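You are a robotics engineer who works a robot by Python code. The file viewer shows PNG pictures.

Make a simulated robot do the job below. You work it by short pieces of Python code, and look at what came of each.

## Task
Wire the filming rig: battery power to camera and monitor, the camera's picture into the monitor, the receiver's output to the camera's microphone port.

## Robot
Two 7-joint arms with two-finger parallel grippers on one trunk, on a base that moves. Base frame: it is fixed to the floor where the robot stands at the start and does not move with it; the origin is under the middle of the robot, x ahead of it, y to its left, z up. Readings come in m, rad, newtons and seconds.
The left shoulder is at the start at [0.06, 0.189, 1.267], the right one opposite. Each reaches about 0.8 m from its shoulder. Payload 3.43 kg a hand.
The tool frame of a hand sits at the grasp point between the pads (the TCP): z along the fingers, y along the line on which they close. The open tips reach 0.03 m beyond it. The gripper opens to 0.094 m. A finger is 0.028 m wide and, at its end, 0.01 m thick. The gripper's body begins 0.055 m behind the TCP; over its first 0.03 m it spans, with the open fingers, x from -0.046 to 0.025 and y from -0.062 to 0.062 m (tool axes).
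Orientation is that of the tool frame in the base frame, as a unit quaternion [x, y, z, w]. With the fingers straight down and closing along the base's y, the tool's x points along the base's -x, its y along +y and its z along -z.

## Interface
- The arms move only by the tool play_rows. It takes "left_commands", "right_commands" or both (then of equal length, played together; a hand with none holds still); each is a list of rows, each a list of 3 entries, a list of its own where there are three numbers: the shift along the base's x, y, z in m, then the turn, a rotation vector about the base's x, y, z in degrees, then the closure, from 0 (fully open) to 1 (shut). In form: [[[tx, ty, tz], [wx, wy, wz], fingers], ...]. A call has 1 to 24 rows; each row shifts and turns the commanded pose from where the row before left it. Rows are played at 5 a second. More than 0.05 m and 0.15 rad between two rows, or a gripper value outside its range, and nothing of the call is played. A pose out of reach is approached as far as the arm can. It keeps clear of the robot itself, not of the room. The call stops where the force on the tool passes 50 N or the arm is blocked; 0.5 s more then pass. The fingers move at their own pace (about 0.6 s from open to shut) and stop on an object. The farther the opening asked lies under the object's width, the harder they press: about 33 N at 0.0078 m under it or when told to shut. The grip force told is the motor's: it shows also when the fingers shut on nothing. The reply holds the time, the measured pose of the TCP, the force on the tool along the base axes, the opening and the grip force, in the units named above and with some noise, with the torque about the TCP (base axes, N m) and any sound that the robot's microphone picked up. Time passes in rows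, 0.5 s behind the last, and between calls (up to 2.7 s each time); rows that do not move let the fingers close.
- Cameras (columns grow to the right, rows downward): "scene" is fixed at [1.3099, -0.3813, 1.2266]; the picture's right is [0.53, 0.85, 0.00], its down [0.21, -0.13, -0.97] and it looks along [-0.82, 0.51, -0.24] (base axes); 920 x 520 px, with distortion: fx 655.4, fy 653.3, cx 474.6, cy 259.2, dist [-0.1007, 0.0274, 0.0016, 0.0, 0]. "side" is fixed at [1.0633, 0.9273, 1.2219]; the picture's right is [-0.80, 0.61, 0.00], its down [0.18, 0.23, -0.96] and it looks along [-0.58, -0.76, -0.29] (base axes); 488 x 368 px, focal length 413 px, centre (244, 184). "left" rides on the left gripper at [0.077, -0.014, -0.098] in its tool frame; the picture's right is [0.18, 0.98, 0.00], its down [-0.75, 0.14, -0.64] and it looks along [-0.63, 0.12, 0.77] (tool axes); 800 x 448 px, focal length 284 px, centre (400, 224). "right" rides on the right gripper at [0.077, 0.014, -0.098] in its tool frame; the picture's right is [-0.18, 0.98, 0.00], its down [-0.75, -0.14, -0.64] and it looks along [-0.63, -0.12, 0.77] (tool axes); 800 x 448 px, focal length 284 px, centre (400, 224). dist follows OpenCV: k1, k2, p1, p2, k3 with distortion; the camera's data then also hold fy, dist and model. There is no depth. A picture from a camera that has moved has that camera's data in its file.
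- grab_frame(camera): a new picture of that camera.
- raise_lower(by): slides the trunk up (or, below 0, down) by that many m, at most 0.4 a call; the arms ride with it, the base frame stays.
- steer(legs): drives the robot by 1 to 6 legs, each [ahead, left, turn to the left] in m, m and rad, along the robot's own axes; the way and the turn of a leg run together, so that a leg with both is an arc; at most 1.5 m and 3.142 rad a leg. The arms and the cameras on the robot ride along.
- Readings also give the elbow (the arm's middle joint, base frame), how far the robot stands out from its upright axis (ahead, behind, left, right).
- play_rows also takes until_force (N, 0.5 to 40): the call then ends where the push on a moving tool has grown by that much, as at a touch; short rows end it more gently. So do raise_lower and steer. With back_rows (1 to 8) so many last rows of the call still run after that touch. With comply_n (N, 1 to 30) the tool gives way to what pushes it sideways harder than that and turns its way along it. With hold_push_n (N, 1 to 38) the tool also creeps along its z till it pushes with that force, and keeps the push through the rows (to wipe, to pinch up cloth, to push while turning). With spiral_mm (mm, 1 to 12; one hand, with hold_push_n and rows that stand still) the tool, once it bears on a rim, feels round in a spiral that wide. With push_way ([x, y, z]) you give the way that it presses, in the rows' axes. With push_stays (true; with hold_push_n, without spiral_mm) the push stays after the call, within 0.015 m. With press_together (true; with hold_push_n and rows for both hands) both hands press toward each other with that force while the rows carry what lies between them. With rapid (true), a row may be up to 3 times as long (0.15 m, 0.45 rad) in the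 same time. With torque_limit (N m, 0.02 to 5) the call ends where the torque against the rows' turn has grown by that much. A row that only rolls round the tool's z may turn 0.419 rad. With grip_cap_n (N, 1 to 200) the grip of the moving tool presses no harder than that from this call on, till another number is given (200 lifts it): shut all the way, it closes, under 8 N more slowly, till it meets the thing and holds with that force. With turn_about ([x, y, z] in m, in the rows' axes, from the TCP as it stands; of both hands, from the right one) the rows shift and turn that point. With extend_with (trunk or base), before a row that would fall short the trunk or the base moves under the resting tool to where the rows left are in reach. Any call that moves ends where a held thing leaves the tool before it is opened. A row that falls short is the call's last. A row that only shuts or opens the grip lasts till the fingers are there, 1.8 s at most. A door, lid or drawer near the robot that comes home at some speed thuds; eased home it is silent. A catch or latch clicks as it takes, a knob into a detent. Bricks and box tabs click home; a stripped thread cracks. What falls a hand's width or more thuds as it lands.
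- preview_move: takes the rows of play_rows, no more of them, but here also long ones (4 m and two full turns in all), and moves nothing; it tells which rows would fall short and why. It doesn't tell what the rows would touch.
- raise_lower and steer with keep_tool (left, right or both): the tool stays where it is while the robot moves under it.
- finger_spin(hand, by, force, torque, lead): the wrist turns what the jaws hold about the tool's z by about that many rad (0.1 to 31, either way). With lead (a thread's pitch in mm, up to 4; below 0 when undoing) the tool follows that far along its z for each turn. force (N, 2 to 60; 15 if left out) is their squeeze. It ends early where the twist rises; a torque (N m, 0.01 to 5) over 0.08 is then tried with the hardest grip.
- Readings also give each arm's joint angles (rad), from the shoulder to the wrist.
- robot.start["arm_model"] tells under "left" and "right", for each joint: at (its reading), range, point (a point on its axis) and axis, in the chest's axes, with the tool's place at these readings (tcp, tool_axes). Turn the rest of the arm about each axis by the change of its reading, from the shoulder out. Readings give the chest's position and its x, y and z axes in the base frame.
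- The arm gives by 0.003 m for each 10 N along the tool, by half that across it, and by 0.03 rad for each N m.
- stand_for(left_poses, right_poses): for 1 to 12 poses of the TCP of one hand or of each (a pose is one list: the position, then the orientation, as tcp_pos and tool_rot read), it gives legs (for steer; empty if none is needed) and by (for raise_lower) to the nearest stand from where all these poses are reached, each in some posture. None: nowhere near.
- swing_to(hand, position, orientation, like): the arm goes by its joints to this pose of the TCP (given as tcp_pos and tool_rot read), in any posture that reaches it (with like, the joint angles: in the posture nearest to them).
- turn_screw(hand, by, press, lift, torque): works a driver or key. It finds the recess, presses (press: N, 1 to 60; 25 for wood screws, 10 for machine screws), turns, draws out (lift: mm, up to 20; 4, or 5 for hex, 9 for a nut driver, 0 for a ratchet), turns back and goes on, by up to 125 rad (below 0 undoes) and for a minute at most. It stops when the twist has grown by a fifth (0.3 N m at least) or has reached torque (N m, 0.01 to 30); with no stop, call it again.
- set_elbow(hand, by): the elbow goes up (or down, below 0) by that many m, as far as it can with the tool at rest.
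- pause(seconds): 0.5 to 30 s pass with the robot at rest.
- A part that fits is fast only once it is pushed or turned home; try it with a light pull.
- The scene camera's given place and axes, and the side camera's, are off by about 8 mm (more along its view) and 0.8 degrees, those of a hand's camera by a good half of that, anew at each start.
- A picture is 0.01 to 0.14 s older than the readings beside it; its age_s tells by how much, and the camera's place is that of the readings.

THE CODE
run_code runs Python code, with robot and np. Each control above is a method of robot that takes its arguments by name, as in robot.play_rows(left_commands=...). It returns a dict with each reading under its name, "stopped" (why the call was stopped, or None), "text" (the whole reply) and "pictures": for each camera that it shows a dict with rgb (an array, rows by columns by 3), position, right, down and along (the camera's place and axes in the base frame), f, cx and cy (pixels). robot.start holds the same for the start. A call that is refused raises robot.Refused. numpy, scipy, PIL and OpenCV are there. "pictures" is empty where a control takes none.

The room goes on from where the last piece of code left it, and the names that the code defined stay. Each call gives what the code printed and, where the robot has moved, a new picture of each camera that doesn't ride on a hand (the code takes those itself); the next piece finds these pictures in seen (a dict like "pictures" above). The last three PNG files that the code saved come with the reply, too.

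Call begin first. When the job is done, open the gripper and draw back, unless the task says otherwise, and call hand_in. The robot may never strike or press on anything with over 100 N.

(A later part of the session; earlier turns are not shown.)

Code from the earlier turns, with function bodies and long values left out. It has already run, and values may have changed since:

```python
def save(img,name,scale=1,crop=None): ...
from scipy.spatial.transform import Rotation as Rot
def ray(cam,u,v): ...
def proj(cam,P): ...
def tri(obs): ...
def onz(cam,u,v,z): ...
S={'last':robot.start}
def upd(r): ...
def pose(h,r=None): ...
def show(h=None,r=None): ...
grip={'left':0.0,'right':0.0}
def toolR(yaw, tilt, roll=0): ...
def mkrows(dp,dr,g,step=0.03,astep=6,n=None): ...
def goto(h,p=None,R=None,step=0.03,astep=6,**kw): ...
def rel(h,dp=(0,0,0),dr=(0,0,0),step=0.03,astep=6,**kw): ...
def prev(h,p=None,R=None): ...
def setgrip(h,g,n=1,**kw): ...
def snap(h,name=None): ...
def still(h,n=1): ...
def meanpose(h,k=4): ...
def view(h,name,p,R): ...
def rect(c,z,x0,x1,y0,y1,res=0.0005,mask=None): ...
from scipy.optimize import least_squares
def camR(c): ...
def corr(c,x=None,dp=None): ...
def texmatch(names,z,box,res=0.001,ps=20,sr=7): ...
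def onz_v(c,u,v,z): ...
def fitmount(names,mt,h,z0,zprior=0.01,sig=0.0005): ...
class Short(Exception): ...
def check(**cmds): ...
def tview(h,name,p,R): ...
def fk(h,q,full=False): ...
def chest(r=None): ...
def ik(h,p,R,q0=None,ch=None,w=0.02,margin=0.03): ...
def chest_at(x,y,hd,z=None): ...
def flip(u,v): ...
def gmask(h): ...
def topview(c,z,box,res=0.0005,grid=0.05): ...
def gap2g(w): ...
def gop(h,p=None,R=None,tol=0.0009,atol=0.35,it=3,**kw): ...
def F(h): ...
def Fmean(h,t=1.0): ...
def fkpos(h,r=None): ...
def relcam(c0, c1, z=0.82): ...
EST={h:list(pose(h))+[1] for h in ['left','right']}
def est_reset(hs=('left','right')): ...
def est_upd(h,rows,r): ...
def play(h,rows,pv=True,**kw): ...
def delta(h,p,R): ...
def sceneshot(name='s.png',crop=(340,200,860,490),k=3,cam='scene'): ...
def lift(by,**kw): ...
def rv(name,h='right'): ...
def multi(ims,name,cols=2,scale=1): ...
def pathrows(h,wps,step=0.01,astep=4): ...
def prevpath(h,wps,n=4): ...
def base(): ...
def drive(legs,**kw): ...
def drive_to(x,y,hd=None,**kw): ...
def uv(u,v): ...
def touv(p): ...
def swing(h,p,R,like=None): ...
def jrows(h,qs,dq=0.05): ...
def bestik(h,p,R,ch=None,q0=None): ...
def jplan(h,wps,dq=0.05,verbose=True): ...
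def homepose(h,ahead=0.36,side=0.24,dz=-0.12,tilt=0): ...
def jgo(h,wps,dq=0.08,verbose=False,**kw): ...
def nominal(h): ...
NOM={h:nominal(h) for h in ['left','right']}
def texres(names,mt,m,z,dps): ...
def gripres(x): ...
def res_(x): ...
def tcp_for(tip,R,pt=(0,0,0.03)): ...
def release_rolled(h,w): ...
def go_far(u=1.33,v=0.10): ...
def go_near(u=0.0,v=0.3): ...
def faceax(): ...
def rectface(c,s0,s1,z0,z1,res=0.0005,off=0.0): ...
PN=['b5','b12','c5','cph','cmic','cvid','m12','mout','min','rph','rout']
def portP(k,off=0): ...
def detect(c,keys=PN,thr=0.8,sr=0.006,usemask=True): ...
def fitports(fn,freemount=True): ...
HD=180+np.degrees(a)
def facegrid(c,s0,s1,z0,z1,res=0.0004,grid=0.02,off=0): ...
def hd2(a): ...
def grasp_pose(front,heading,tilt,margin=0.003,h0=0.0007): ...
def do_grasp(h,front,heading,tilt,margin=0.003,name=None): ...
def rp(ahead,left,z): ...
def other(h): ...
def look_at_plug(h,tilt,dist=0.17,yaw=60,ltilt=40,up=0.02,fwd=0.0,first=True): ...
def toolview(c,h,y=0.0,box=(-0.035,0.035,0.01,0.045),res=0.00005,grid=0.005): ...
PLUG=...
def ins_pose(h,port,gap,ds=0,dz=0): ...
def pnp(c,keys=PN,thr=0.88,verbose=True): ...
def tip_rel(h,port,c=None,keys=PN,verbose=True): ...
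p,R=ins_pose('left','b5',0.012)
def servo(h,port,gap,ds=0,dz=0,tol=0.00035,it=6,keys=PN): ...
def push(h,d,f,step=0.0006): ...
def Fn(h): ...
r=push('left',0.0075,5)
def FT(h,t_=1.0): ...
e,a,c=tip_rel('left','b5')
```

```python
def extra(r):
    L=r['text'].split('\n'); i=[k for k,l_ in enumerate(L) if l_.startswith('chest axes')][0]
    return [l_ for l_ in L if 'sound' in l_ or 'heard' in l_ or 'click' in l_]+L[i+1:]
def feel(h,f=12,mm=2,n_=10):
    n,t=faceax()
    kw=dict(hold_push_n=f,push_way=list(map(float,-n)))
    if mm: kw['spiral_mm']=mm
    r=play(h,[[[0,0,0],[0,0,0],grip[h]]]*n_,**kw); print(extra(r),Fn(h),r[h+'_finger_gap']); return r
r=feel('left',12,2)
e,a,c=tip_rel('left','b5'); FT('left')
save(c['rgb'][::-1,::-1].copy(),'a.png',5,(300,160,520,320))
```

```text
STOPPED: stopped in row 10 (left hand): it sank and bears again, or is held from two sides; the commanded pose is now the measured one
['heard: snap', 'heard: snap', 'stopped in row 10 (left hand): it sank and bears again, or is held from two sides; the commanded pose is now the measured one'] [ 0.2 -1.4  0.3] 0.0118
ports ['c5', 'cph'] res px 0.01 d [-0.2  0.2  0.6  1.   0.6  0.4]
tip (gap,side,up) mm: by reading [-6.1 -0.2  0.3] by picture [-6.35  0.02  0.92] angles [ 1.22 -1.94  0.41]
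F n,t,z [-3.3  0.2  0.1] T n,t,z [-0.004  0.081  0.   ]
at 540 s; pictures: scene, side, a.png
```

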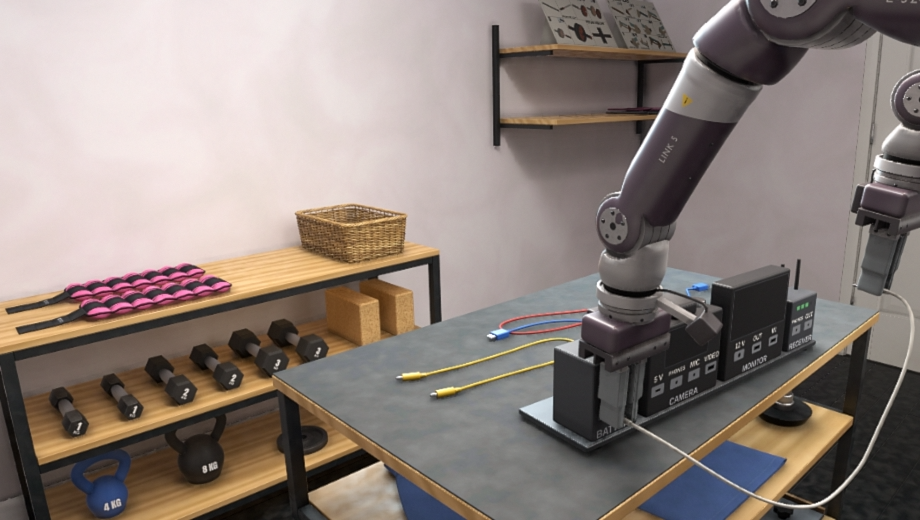

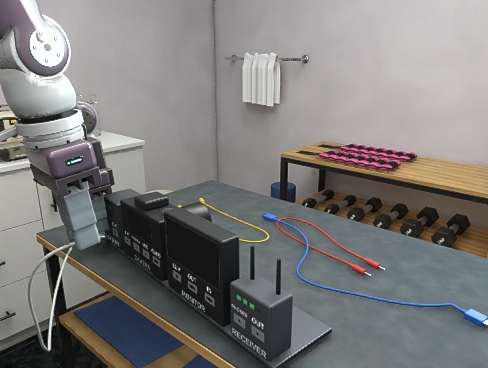

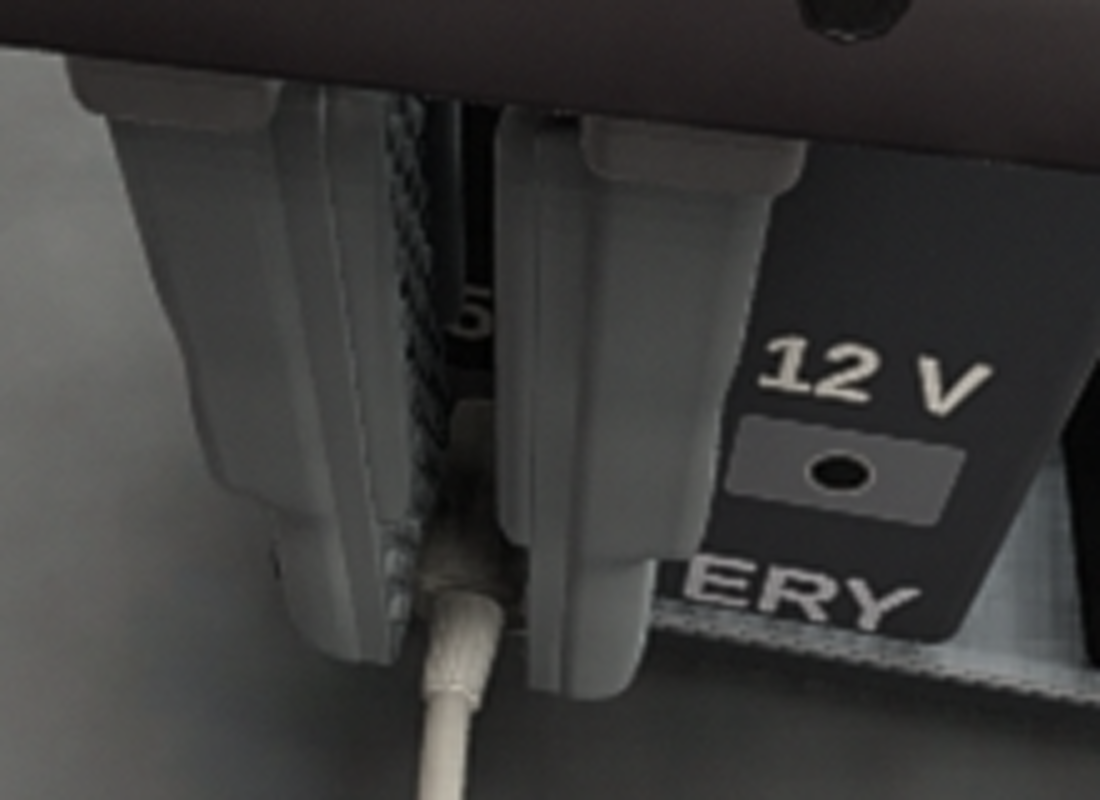

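```python
def extra(r):
    L=r['text'].split('\n'); i=[k for k,l_ in enumerate(L) if l_.startswith('chest axes')][0]
    return L[i+1:]
def release(h,w=0.022):
    n,t=faceax()
    r=setgrip(h,gap2g(w),2); print(extra(r),Fn(h),r[h+'_finger_gap'])
    r=rel(h,n*0.004+[0,0,0.02],step=0.004,until_force=4); print(extra(r))
    if r['stopped']: return
    r=rel(h,n*0.03+[0,0,0.03],step=0.01); print(extra(r))
release('left')
setgrip('left',0.0)
c=view('left','chk1',portP('b5',0.045)+[0,-0.035,0.055],toolR(HD-35,15))
save(c['rgb'][::-1,::-1].copy(),'a.png',2); pnp(c)
a_=sceneshot(crop=(540,300,700,460),k=6)
```

```text
[] [-0.2 -0.4  0.7] 0.022
[]
[]
chk1 [0.8511 0.0692 0.9212] 0.3 [0.122, 1.007, 0.194, 1.501, 0.637, 0.293, -1.33]
ports ['b12', 'mout', 'min', 'rph', 'rout'] res px 0.08 d [-0.2 -0.5  0.7  0.9  0.8  1.5]
at 547 s; pictures: scene, side, a.png, s.png
```

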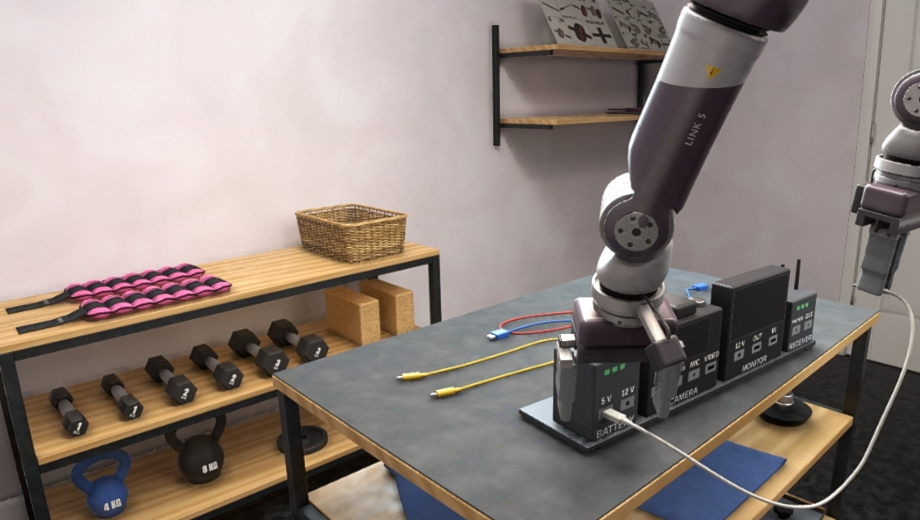

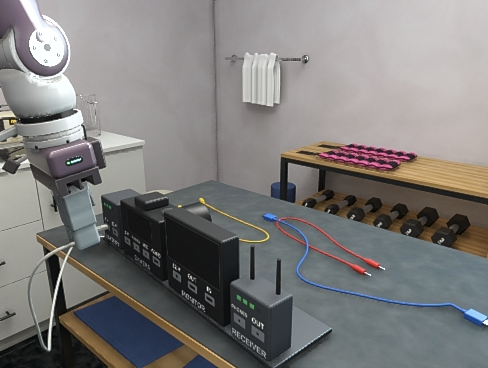

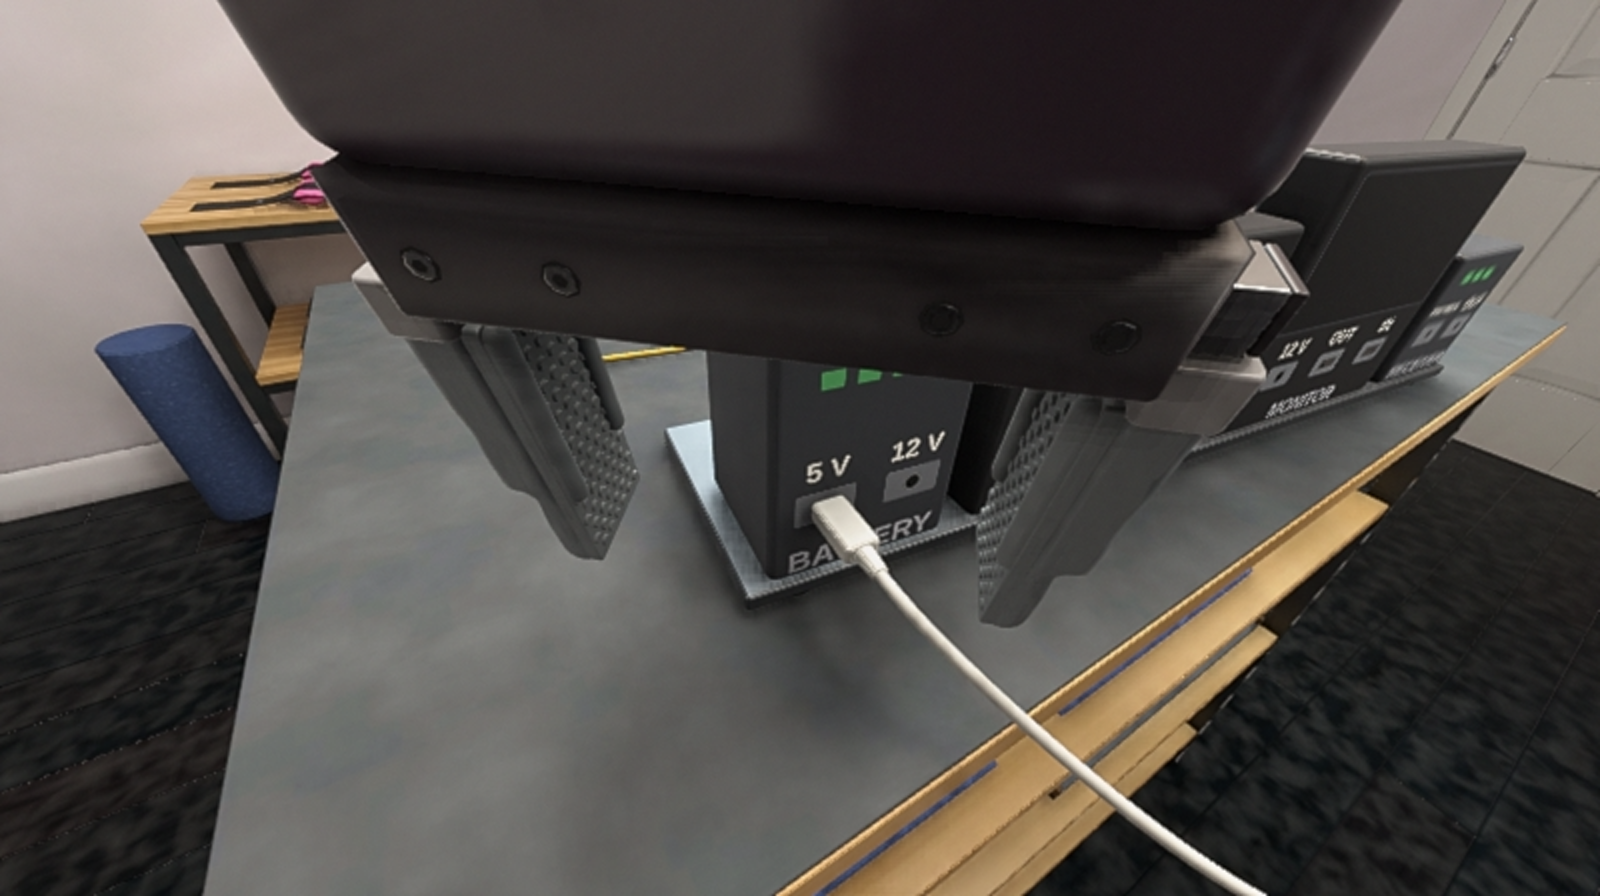

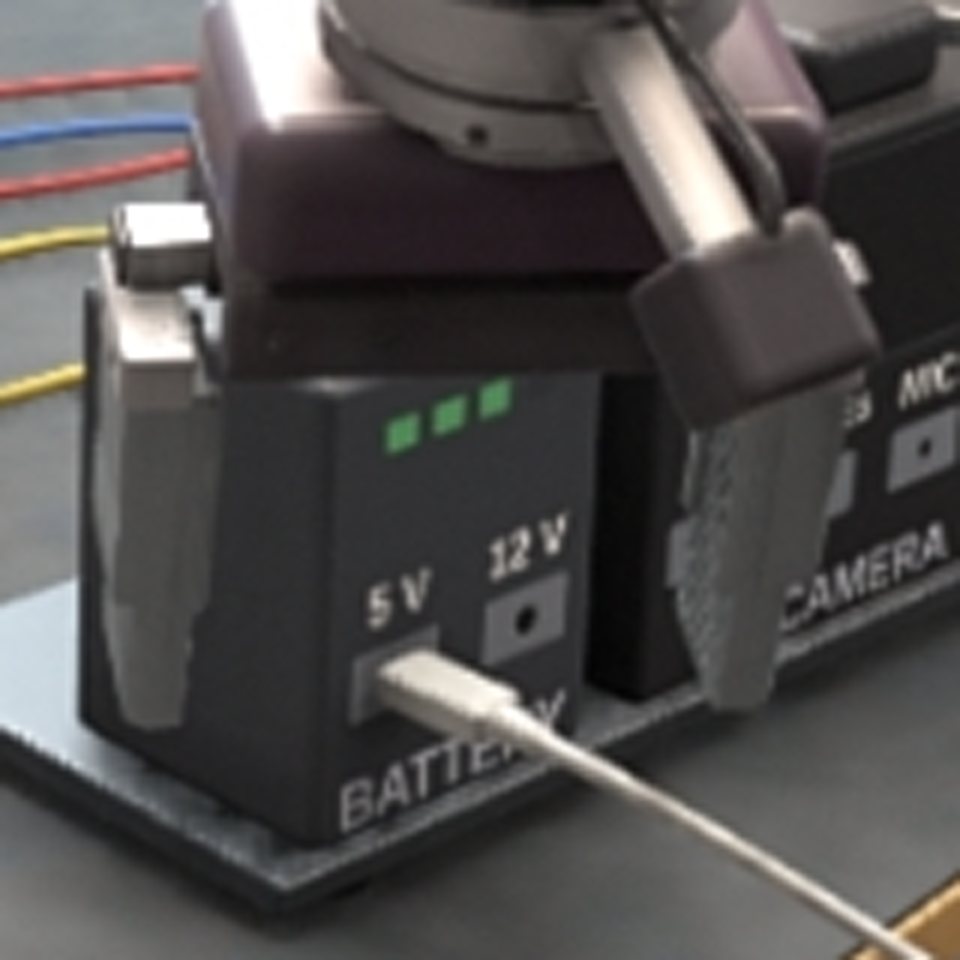

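```python
jgo('left',[((0.92,0.06,1.05),toolR(HD,5))],verbose=True)
drive_to(1.39,0.09,HD-360)
p,R=ins_pose('right','c5',0.012); print(bestik('right',p,R))
jgo('right',[(ins_pose('right','c5',0.08,dz=0.05)[0],R),(ins_pose('right','c5',0.04)[0],R)],dq=0.04,verbose=True)
goto('right',p,R,step=0.006,until_force=4); show()
e,a,c=tip_rel('right','c5'); save(c['rgb'][::-1,::-1].copy(),'a.png',2)
```

```text
q [ 0.09  0.59  0.16  1.82  0.02  0.48 -0.11] 0.0 0.0
16 rows; min [0.8534 0.0604 0.9297] max [0.9195 0.0712 1.0501]
base [ 1.3947  0.0953 -3.063 ] stands [0.517, 0.246, 0.29, 0.263]
(array([-0.093 ,  1.0492,  0.2903,  1.3265, -0.0361,  0.3356,  0.1293]), np.float64(2.5448644071546867e-07), np.float64(3.247713264897885e-05))
q [-0.11  0.75  0.38  1.68 -0.08  0.19  0.19] 0.0 0.0
q [-0.1   0.97  0.35  1.44 -0.05  0.24  0.15] 0.0 0.0
15 rows; min [0.8665 0.1906 0.8917] max [0.945  0.2016 1.0094]
left p [ 0.9328 -0.169   1.0503] q [ 0.998  0.039 -0.045  0.002] F [-0.1, -0.1, 0.1] T [0.01, 0.0, -0.01] gap 0.0942 gf 0.0 j [0.096, 0.635, 0.072, 1.873, 0.024, 0.469, -0.117]
right p [0.8401 0.1967 0.8944] q [ 0.997  0.036 -0.072  0.001] F [-0.1, -0.5, 0.5] T [-0.01, -0.01, 0.0] gap 0.0117 gf 33.0 j [-0.098, 1.04, 0.295, 1.342, -0.049, 0.321, 0.15]
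ports ['b12', 'cmic', 'cvid', 'm12', 'mout'] res px 0.04 d [ 0.8  0.8  1.6  0.5  0.6 -1.3]
tip (gap,side,up) mm: by reading [10.9 -0.  -1.1] by picture [11.71  0.87  0.57] angles [ 0.13  0.25 -0.23]
at 560 s; pictures: scene, side, a.png
```

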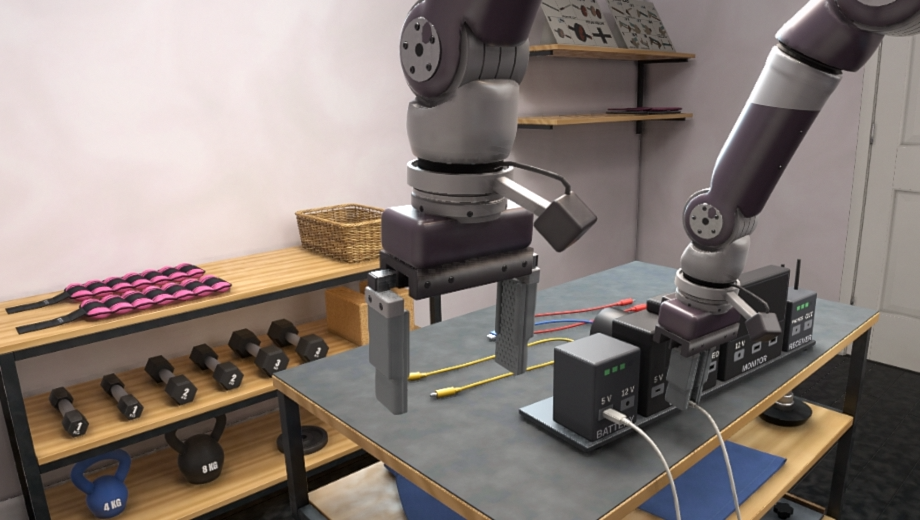

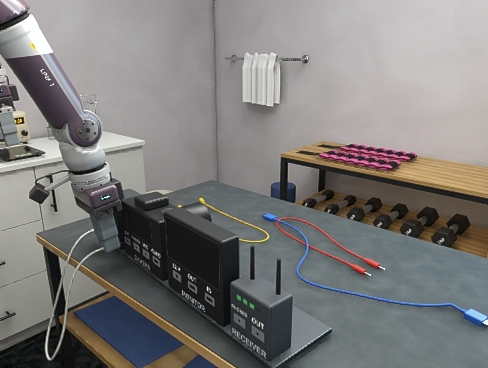

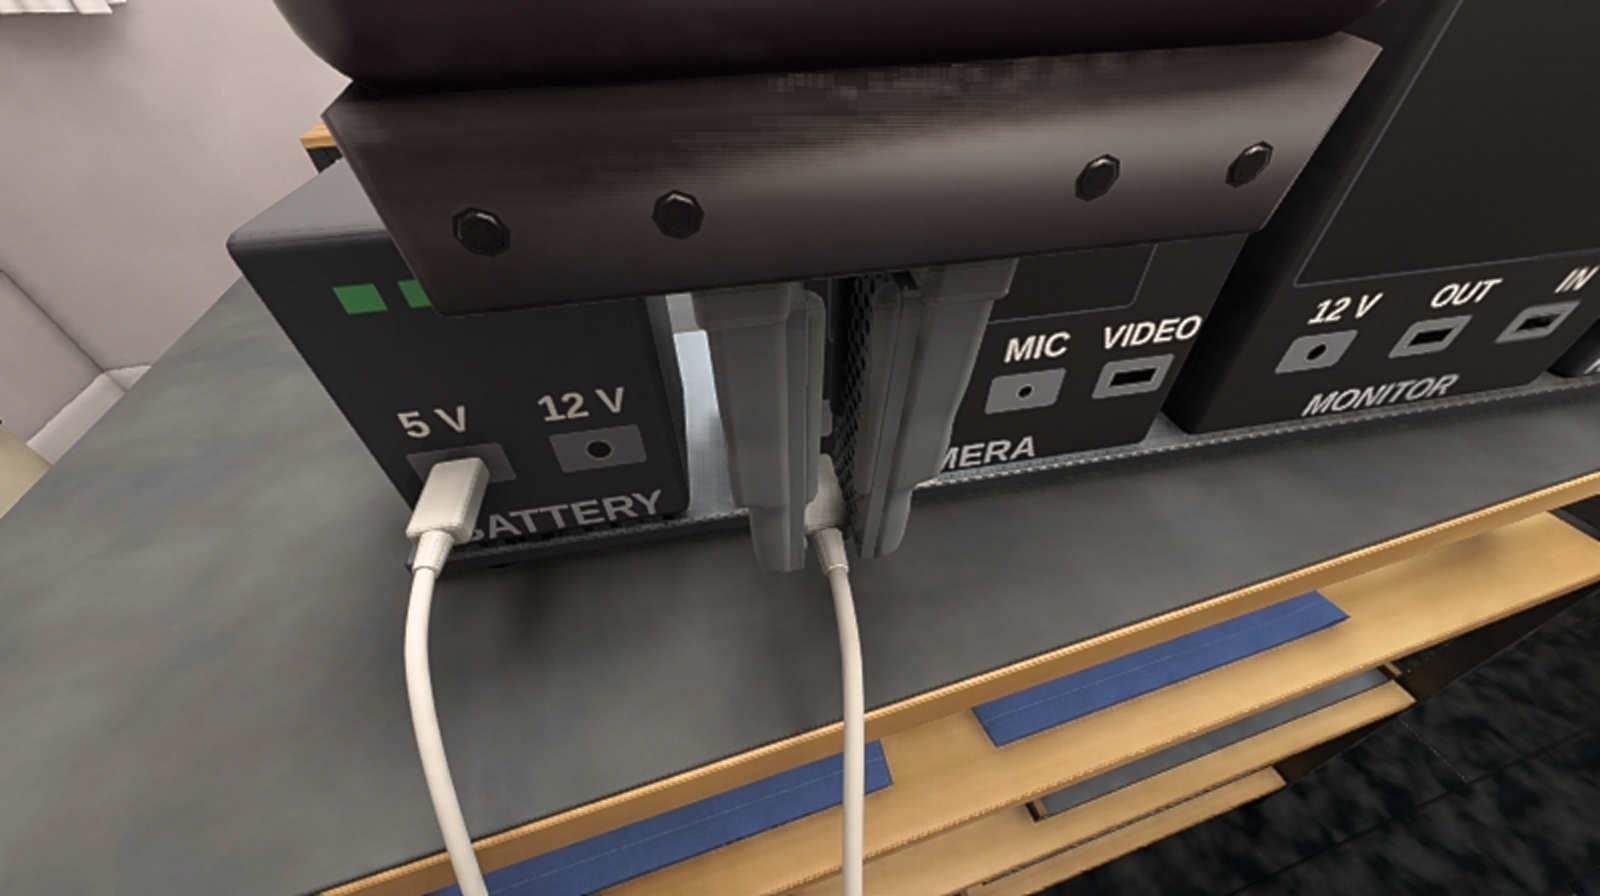

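```python
servo('right','c5',0.003,dz=0.0004)
r=push('right',0.005,4); print(Fn('right'),extra(r)); e,a,c=tip_rel('right','c5')
r=feel('right',12,2)
e,a,c=tip_rel('right','c5'); FT('right')
save(c['rgb'][::-1,::-1].copy(),'a.png',5,(300,160,520,320))
```

```text
tip [11.8   0.91  0.65] [ 0.13  0.28 -0.23]
  tip [ 3.23 -0.12  0.69] [ 0.15  0.22 -0.24]
STOPPED: stopped in row 9 (right hand): the force on the tool changed by as much as was asked; the commanded pose now lies on the row's line, as far along as the tool got
[]
[0.7 0.3 0. ] ["stopped in row 9 (right hand): the force on the tool changed by as much as was asked; the commanded pose now lies on the row's line, as far along as the tool got"]
ports ['b12', 'cmic', 'cvid', 'm12', 'mout'] res px 0.05 d [-0.3 -0.2  0.8  1.   0.9  0.4]
tip (gap,side,up) mm: by reading [-0.7  1.  -0.5] by picture [-1.11  0.87  0.39] angles [ 0.12  0.04 -0.24]
STOPPED: stopped in row 10 (right hand): it sank and bears again, or is held from two sides; the commanded pose is now the measured one
['stopped in row 10 (right hand): it sank and bears again, or is held from two sides; the commanded pose is now the measured one'] [ 3.3 -4.1  1.8] 0.0117
ports ['b12', 'cmic', 'cvid', 'm12', 'mout'] res px 0.06 d [ 0.2  0.8  0.   1.1 -0.  -2.1]
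tip (gap,side,up) mm: by reading [-3.8 -0.7  0.2] by picture [-3.47  0.5   0.3 ] angles [ 0.96 -1.67  0.37]
F n,t,z [ 2.7 -4.9  1.5] T n,t,z [-0.122 -0.021  0.07 ]
at 572 s; pictures: scene, side, a.png
```

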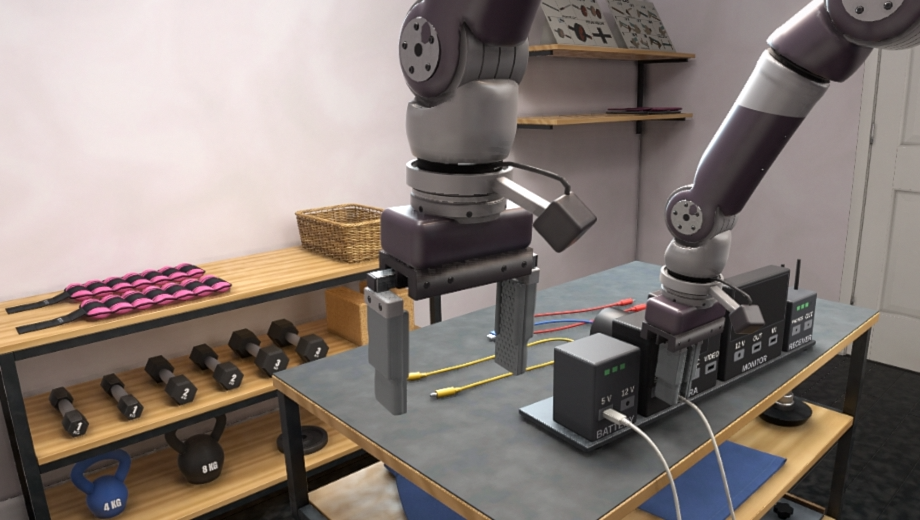

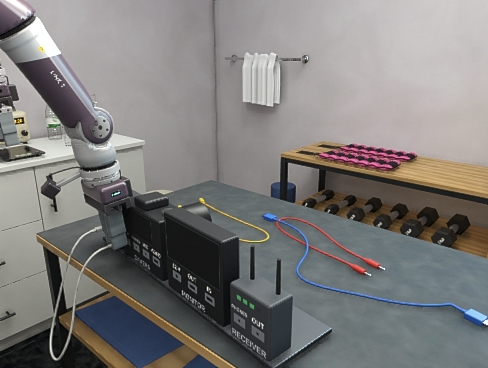

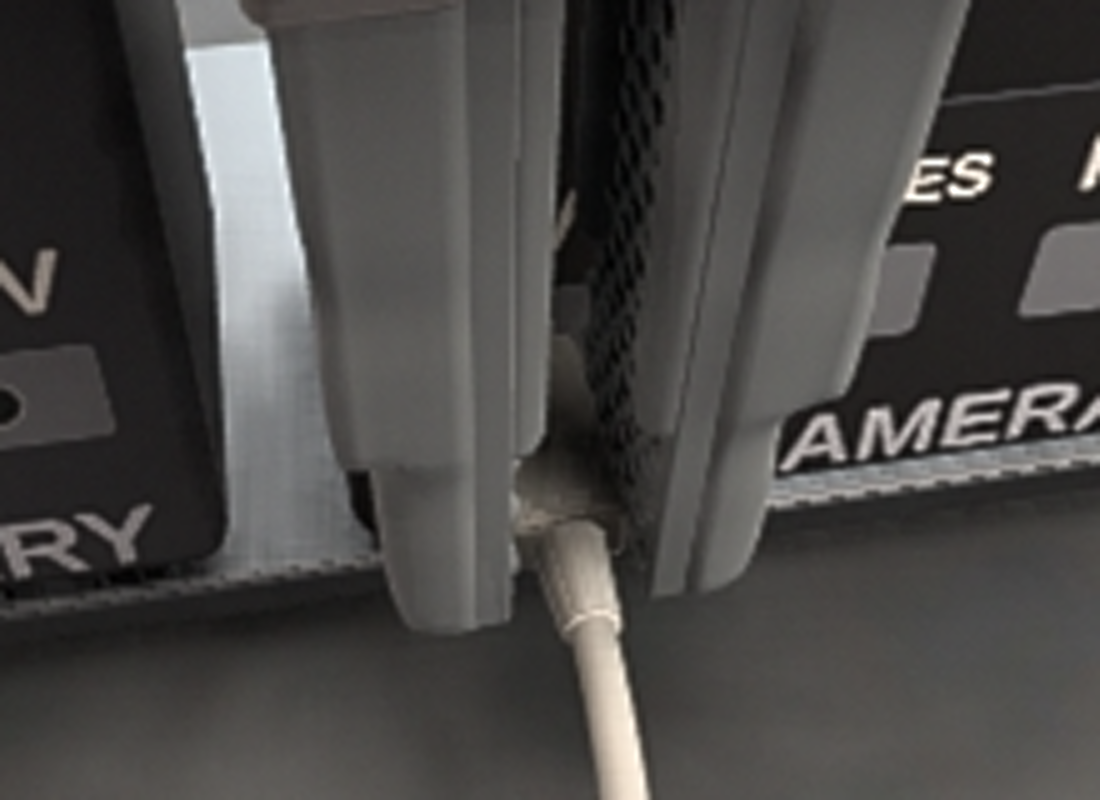

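```python
def straighten(h,a,pre=0.0,shift=(0,0,0)):
    n,t=faceax(); p,R=EST[h][:2]
    w=-(a[0]*n+(a[1]-pre)*t+a[2]*np.array([0,0,1.])); dR=Rot.from_rotvec(w,degrees=True)
    arm=R.apply(PLUG[h]['tip'])
    return rel(h,arm-dR.apply(arm)+n*shift[0]+t*shift[1]+[0,0,shift[2]],w,step=0.0005,astep=0.6)
straighten('right',a,pre=0.5,shift=(0.0003,-0.0006,0.0003)); FT('right'); e,a,c=tip_rel('right','c5')
r=push('right',0.006,12,step=0.0005); print(Fn('right'),extra(r)); e,a,c=tip_rel('right','c5'); FT('right')
```

```text
F n,t,z [ 1.7 -2.   1.8] T n,t,z [-0.081 -0.014  0.08 ]
ports ['b12', 'cmic', 'cvid', 'm12', 'mout'] res px 0.04 d [ 1.1  1.4  0.4  1.8 -0.3 -0.3]
tip (gap,side,up) mm: by reading [-4.7 -1.1 -0. ] by picture [-3.44  0.48  0.37] angles [ 0.03  0.51 -0.18]
STOPPED: stopped in row 12 (right hand): the force on the tool changed by as much as was asked; the commanded pose now lies on the row's line, as far along as the tool got
[]
[ 3.2 -1.1  1.3] ["stopped in row 12 (right hand): the force on the tool changed by as much as was asked; the commanded pose now lies on the row's line, as far along as the tool got"]
ports ['b12', 'cmic', 'cvid', 'm12', 'mout'] res px 0.05 d [ 0.9 -0.5  0.3  1.5 -0.3  0.4]
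tip (gap,side,up) mm: by reading [-4.9  0.9  0.1] by picture [-4.01  0.41  0.37] angles [-0.15  0.31  0.12]
F n,t,z [ 2.  -1.7  1.2] T n,t,z [-0.044 -0.047  0.02 ]
at 578 s; pictures: scene, side
```

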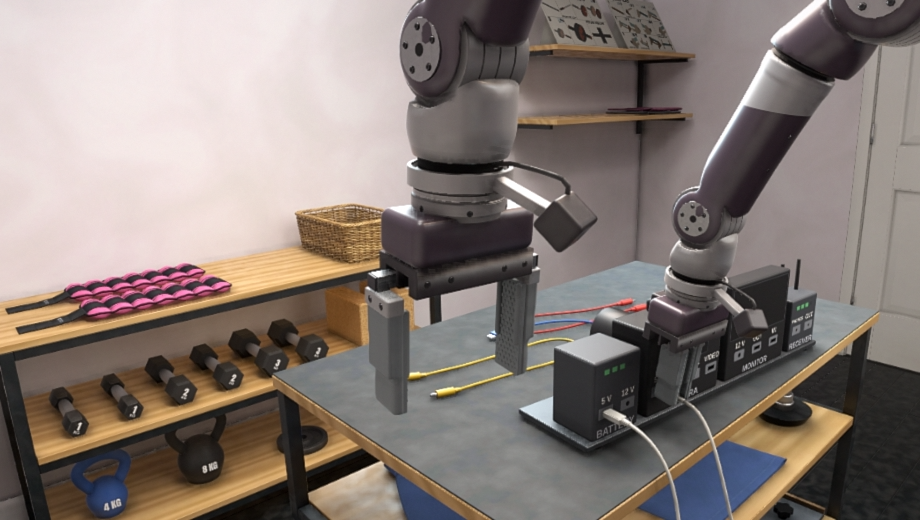

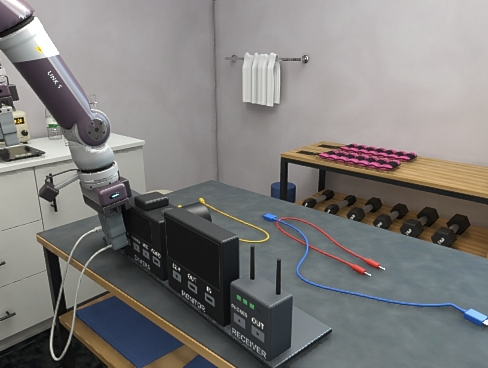

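```python
n,t=faceax(); rel('right',-t*0.0004+[0,0,0.0003])
r=push('right',0.010,16,step=0.0005); print(Fn('right'),extra(r)); e,a,c=tip_rel('right','c5'); FT('right')
save(c['rgb'][::-1,::-1].copy(),'a.png',5,(300,160,520,320))
```

```text
[]
[15.7 -2.6  4.9] ['heard: snap']
ports ['b12', 'cmic', 'cvid', 'm12'] res px 0.05 d [ 0.8  0.6  0.1  1.7 -0.4 -1. ]
tip (gap,side,up) mm: by reading [-8.  -0.5  0.3] by picture [-7.09  0.37  0.29] angles [-0.19 -0.41  0.05]
F n,t,z [16.  -2.6  6.1] T n,t,z [-0.086 -0.355  0.02 ]
at 583 s; pictures: scene, side, a.png
```

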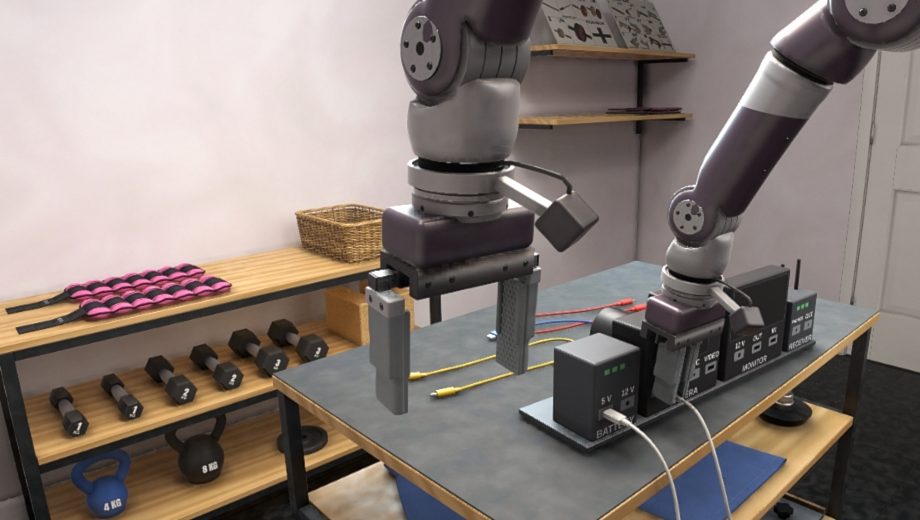

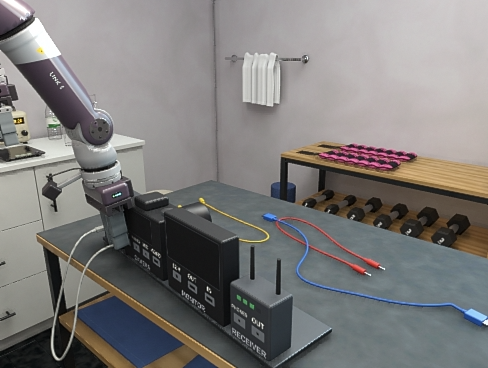

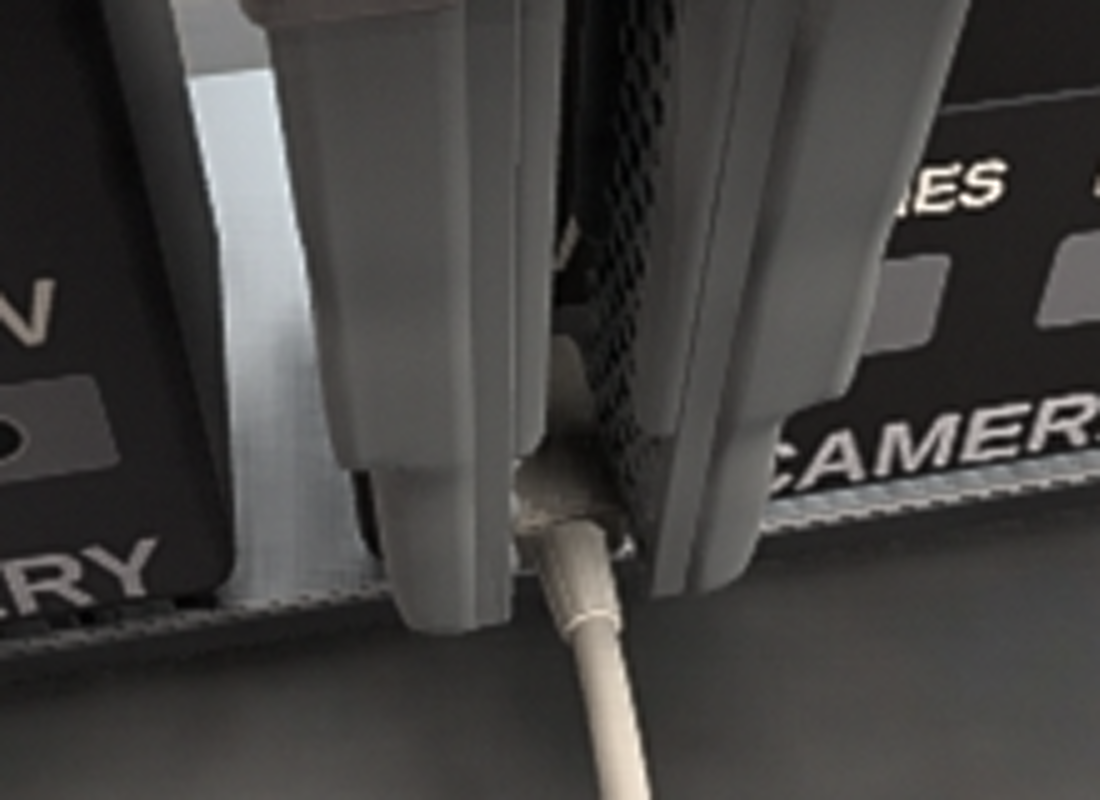

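```python
def relax(h,target=0.0,it=8):
    n,t=faceax()
    for i in range(it):
        upd(robot.pause(seconds=0.6)); f=Fn(h)-[target,0,0]
        if abs(f[0])<1.3 and abs(f[1])<1.8 and abs(f[2])<1.8: break
        rel(h,n*f[0]*0.00022+t*f[1]*0.00015+[0,0,f[2]*0.00015],step=0.001)
    print('relaxed',Fn(h),i)
relax('right'); e0=tip_rel('right','c5')[0]
relax('right',-3.0); e1=tip_rel('right','c5')[0]
relax('right')
release('right')
setgrip('right',0.0)
c=view('right','chk2',portP('c5',0.05)+[0,0.03,0.06],toolR(HD+30,15))
save(c['rgb'][::-1,::-1].copy(),'a.png',2); pnp(c)
```

```text
relaxed [-0.1 -0.3 -0.2] 5
ports ['b12', 'cmic', 'cvid', 'm12'] res px 0.04 d [ 1.2 -1.  -0.2  2.9 -0.6 -0.3]
tip (gap,side,up) mm: by reading [-8.3  1.1  0.7] by picture [-7.07  0.35  0.43] angles [-0.2   0.55  0.05]
relaxed [-3.2  0.8  0.8] 5
ports ['b12', 'cmic', 'cvid', 'm12', 'mout'] res px 0.05 d [ 0.4 -0.7  0.8  0.4  0.3 -0.7]
tip (gap,side,up) mm: by reading [-7.3  0.9 -0.4] by picture [-7.06  0.32  0.42] angles [-0.12  0.81 -0.03]
relaxed [-1.1  0.8  1. ] 1
[] [ 0.3 -0.1  0.1] 0.0219
[]
[]
chk2 [0.849  0.2259 0.926 ] 0.1 [0.028, 0.784, 0.559, 1.358, 0.565, 0.253, -1.08]
ports ['b12', 'cph', 'cvid', 'm12'] res px 0.04 d [ 0.7  1.5 -0.7  1.1 -1.2 -1.2]
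at 603 s; pictures: scene, side, a.png
```

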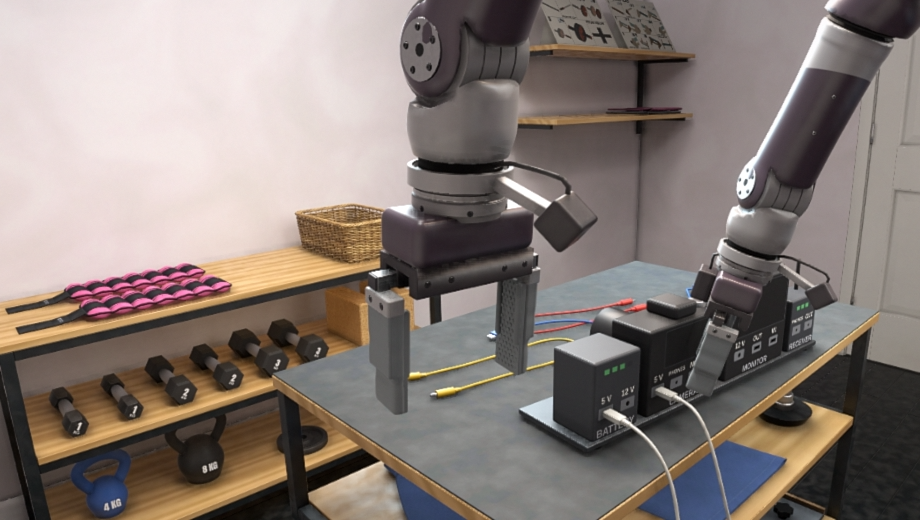

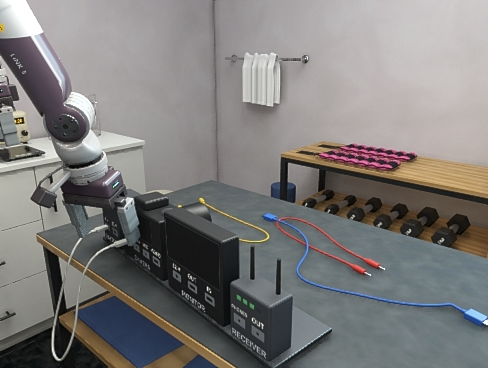

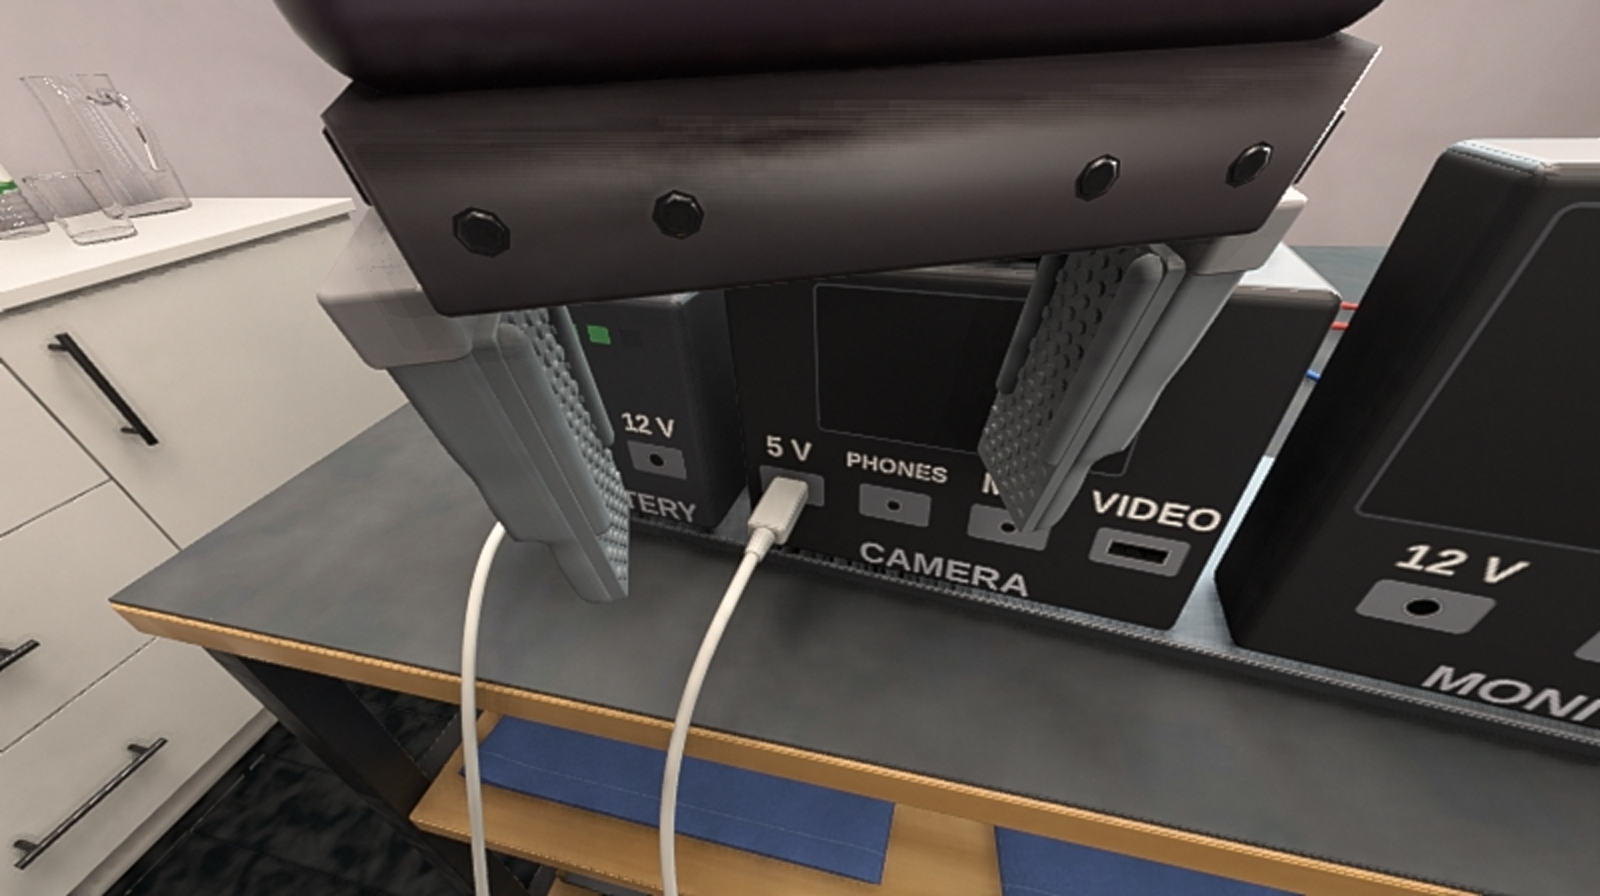

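```python
jgo('right',[((0.90,0.24,1.03),toolR(HD+10,5)),homepose('right',dz=-0.08)]); jgo('left',[homepose('left',dz=-0.08)]); show()
drive_to(*uv(1.35,touv(base())[1]),-169)
go_near(0.04,-0.22)
print(touv(base()),chest()[0])
grip['left']=gap2g(0.028)
R=toolR(-98,8)
jgo('left',[((0.54,0.03,1.02),toolR(-50,4)),(tcp_for((0.582,0.012,0.875),R),R)],verbose=True); show('left')
c=snap('left','y_a'); save(c['rgb'],'a.png',2)
save(topview(c,0.8257,(0.48,0.62,-0.05,0.06),0.00015,0.01),'b.png')
```

```text
left p [ 1.0551 -0.171   1.1622] q [ 0.999  0.036  0.002 -0.002] F [0.7, 0.6, -0.1] T [0.03, 0.01, -0.03] gap 0.0942 gf 0.1 j [0.168, 0.171, 0.028, 2.213, 0.003, 0.733, -0.175]
right p [1.018  0.3068 1.1594] q [ 0.999  0.037  0.001 -0.002] F [0.1, -0.3, 0.6] T [-0.03, -0.02, 0.03] gap 0.0936 gf 0.1 j [0.175, 0.028, 0.297, 2.059, -0.003, 0.759, -0.168]
base [ 1.3541  0.0871 -2.951 ] stands [0.404, 0.26, 0.3, 0.303]
base [ 1.3398  0.0829 -2.952 ] stands [0.409, 0.261, 0.3, 0.303]
base [ 1.0431  1.526  -1.355 ] stands [0.404, 0.252, 0.3, 0.303]
base [-0.1054  1.2698  0.194 ] stands [0.404, 0.258, 0.3, 0.303]
base [-0.283   1.2172  0.193 ] stands [0.403, 0.264, 0.3, 0.303]
base [ 0.0051 -0.2188  0.192 ] stands [0.404, 0.264, 0.299, 0.305]
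base [ 0.0831 -0.214   0.198 ] stands [0.404, 0.26, 0.3, 0.303]
(np.float64(0.04074009393392028), np.float64(-0.22592444477359097)) [ 0.0856 -0.2087  1.2393]
q [-0.07  0.79  0.03  1.75  0.12  0.53 -1.1 ] 0.0 0.0
q [-0.08  1.21  0.02  1.36  0.24  0.61 -2.02] 0.0 0.0
24 rows; min [0.4016 0.0169 0.9049] max [0.5836 0.0917 1.153 ]
left p [0.5826 0.016  0.9045] q [ 0.752  0.656 -0.053  0.044] F [0.6, -0.3, 0.2] T [0.03, 0.0, 0.0] gap 0.028 gf 0.1 j [-0.079, 1.159, 0.11, 1.306, 0.232, 0.618, -2.018]
at 652 s; pictures: scene, side, a.png, b.png
```

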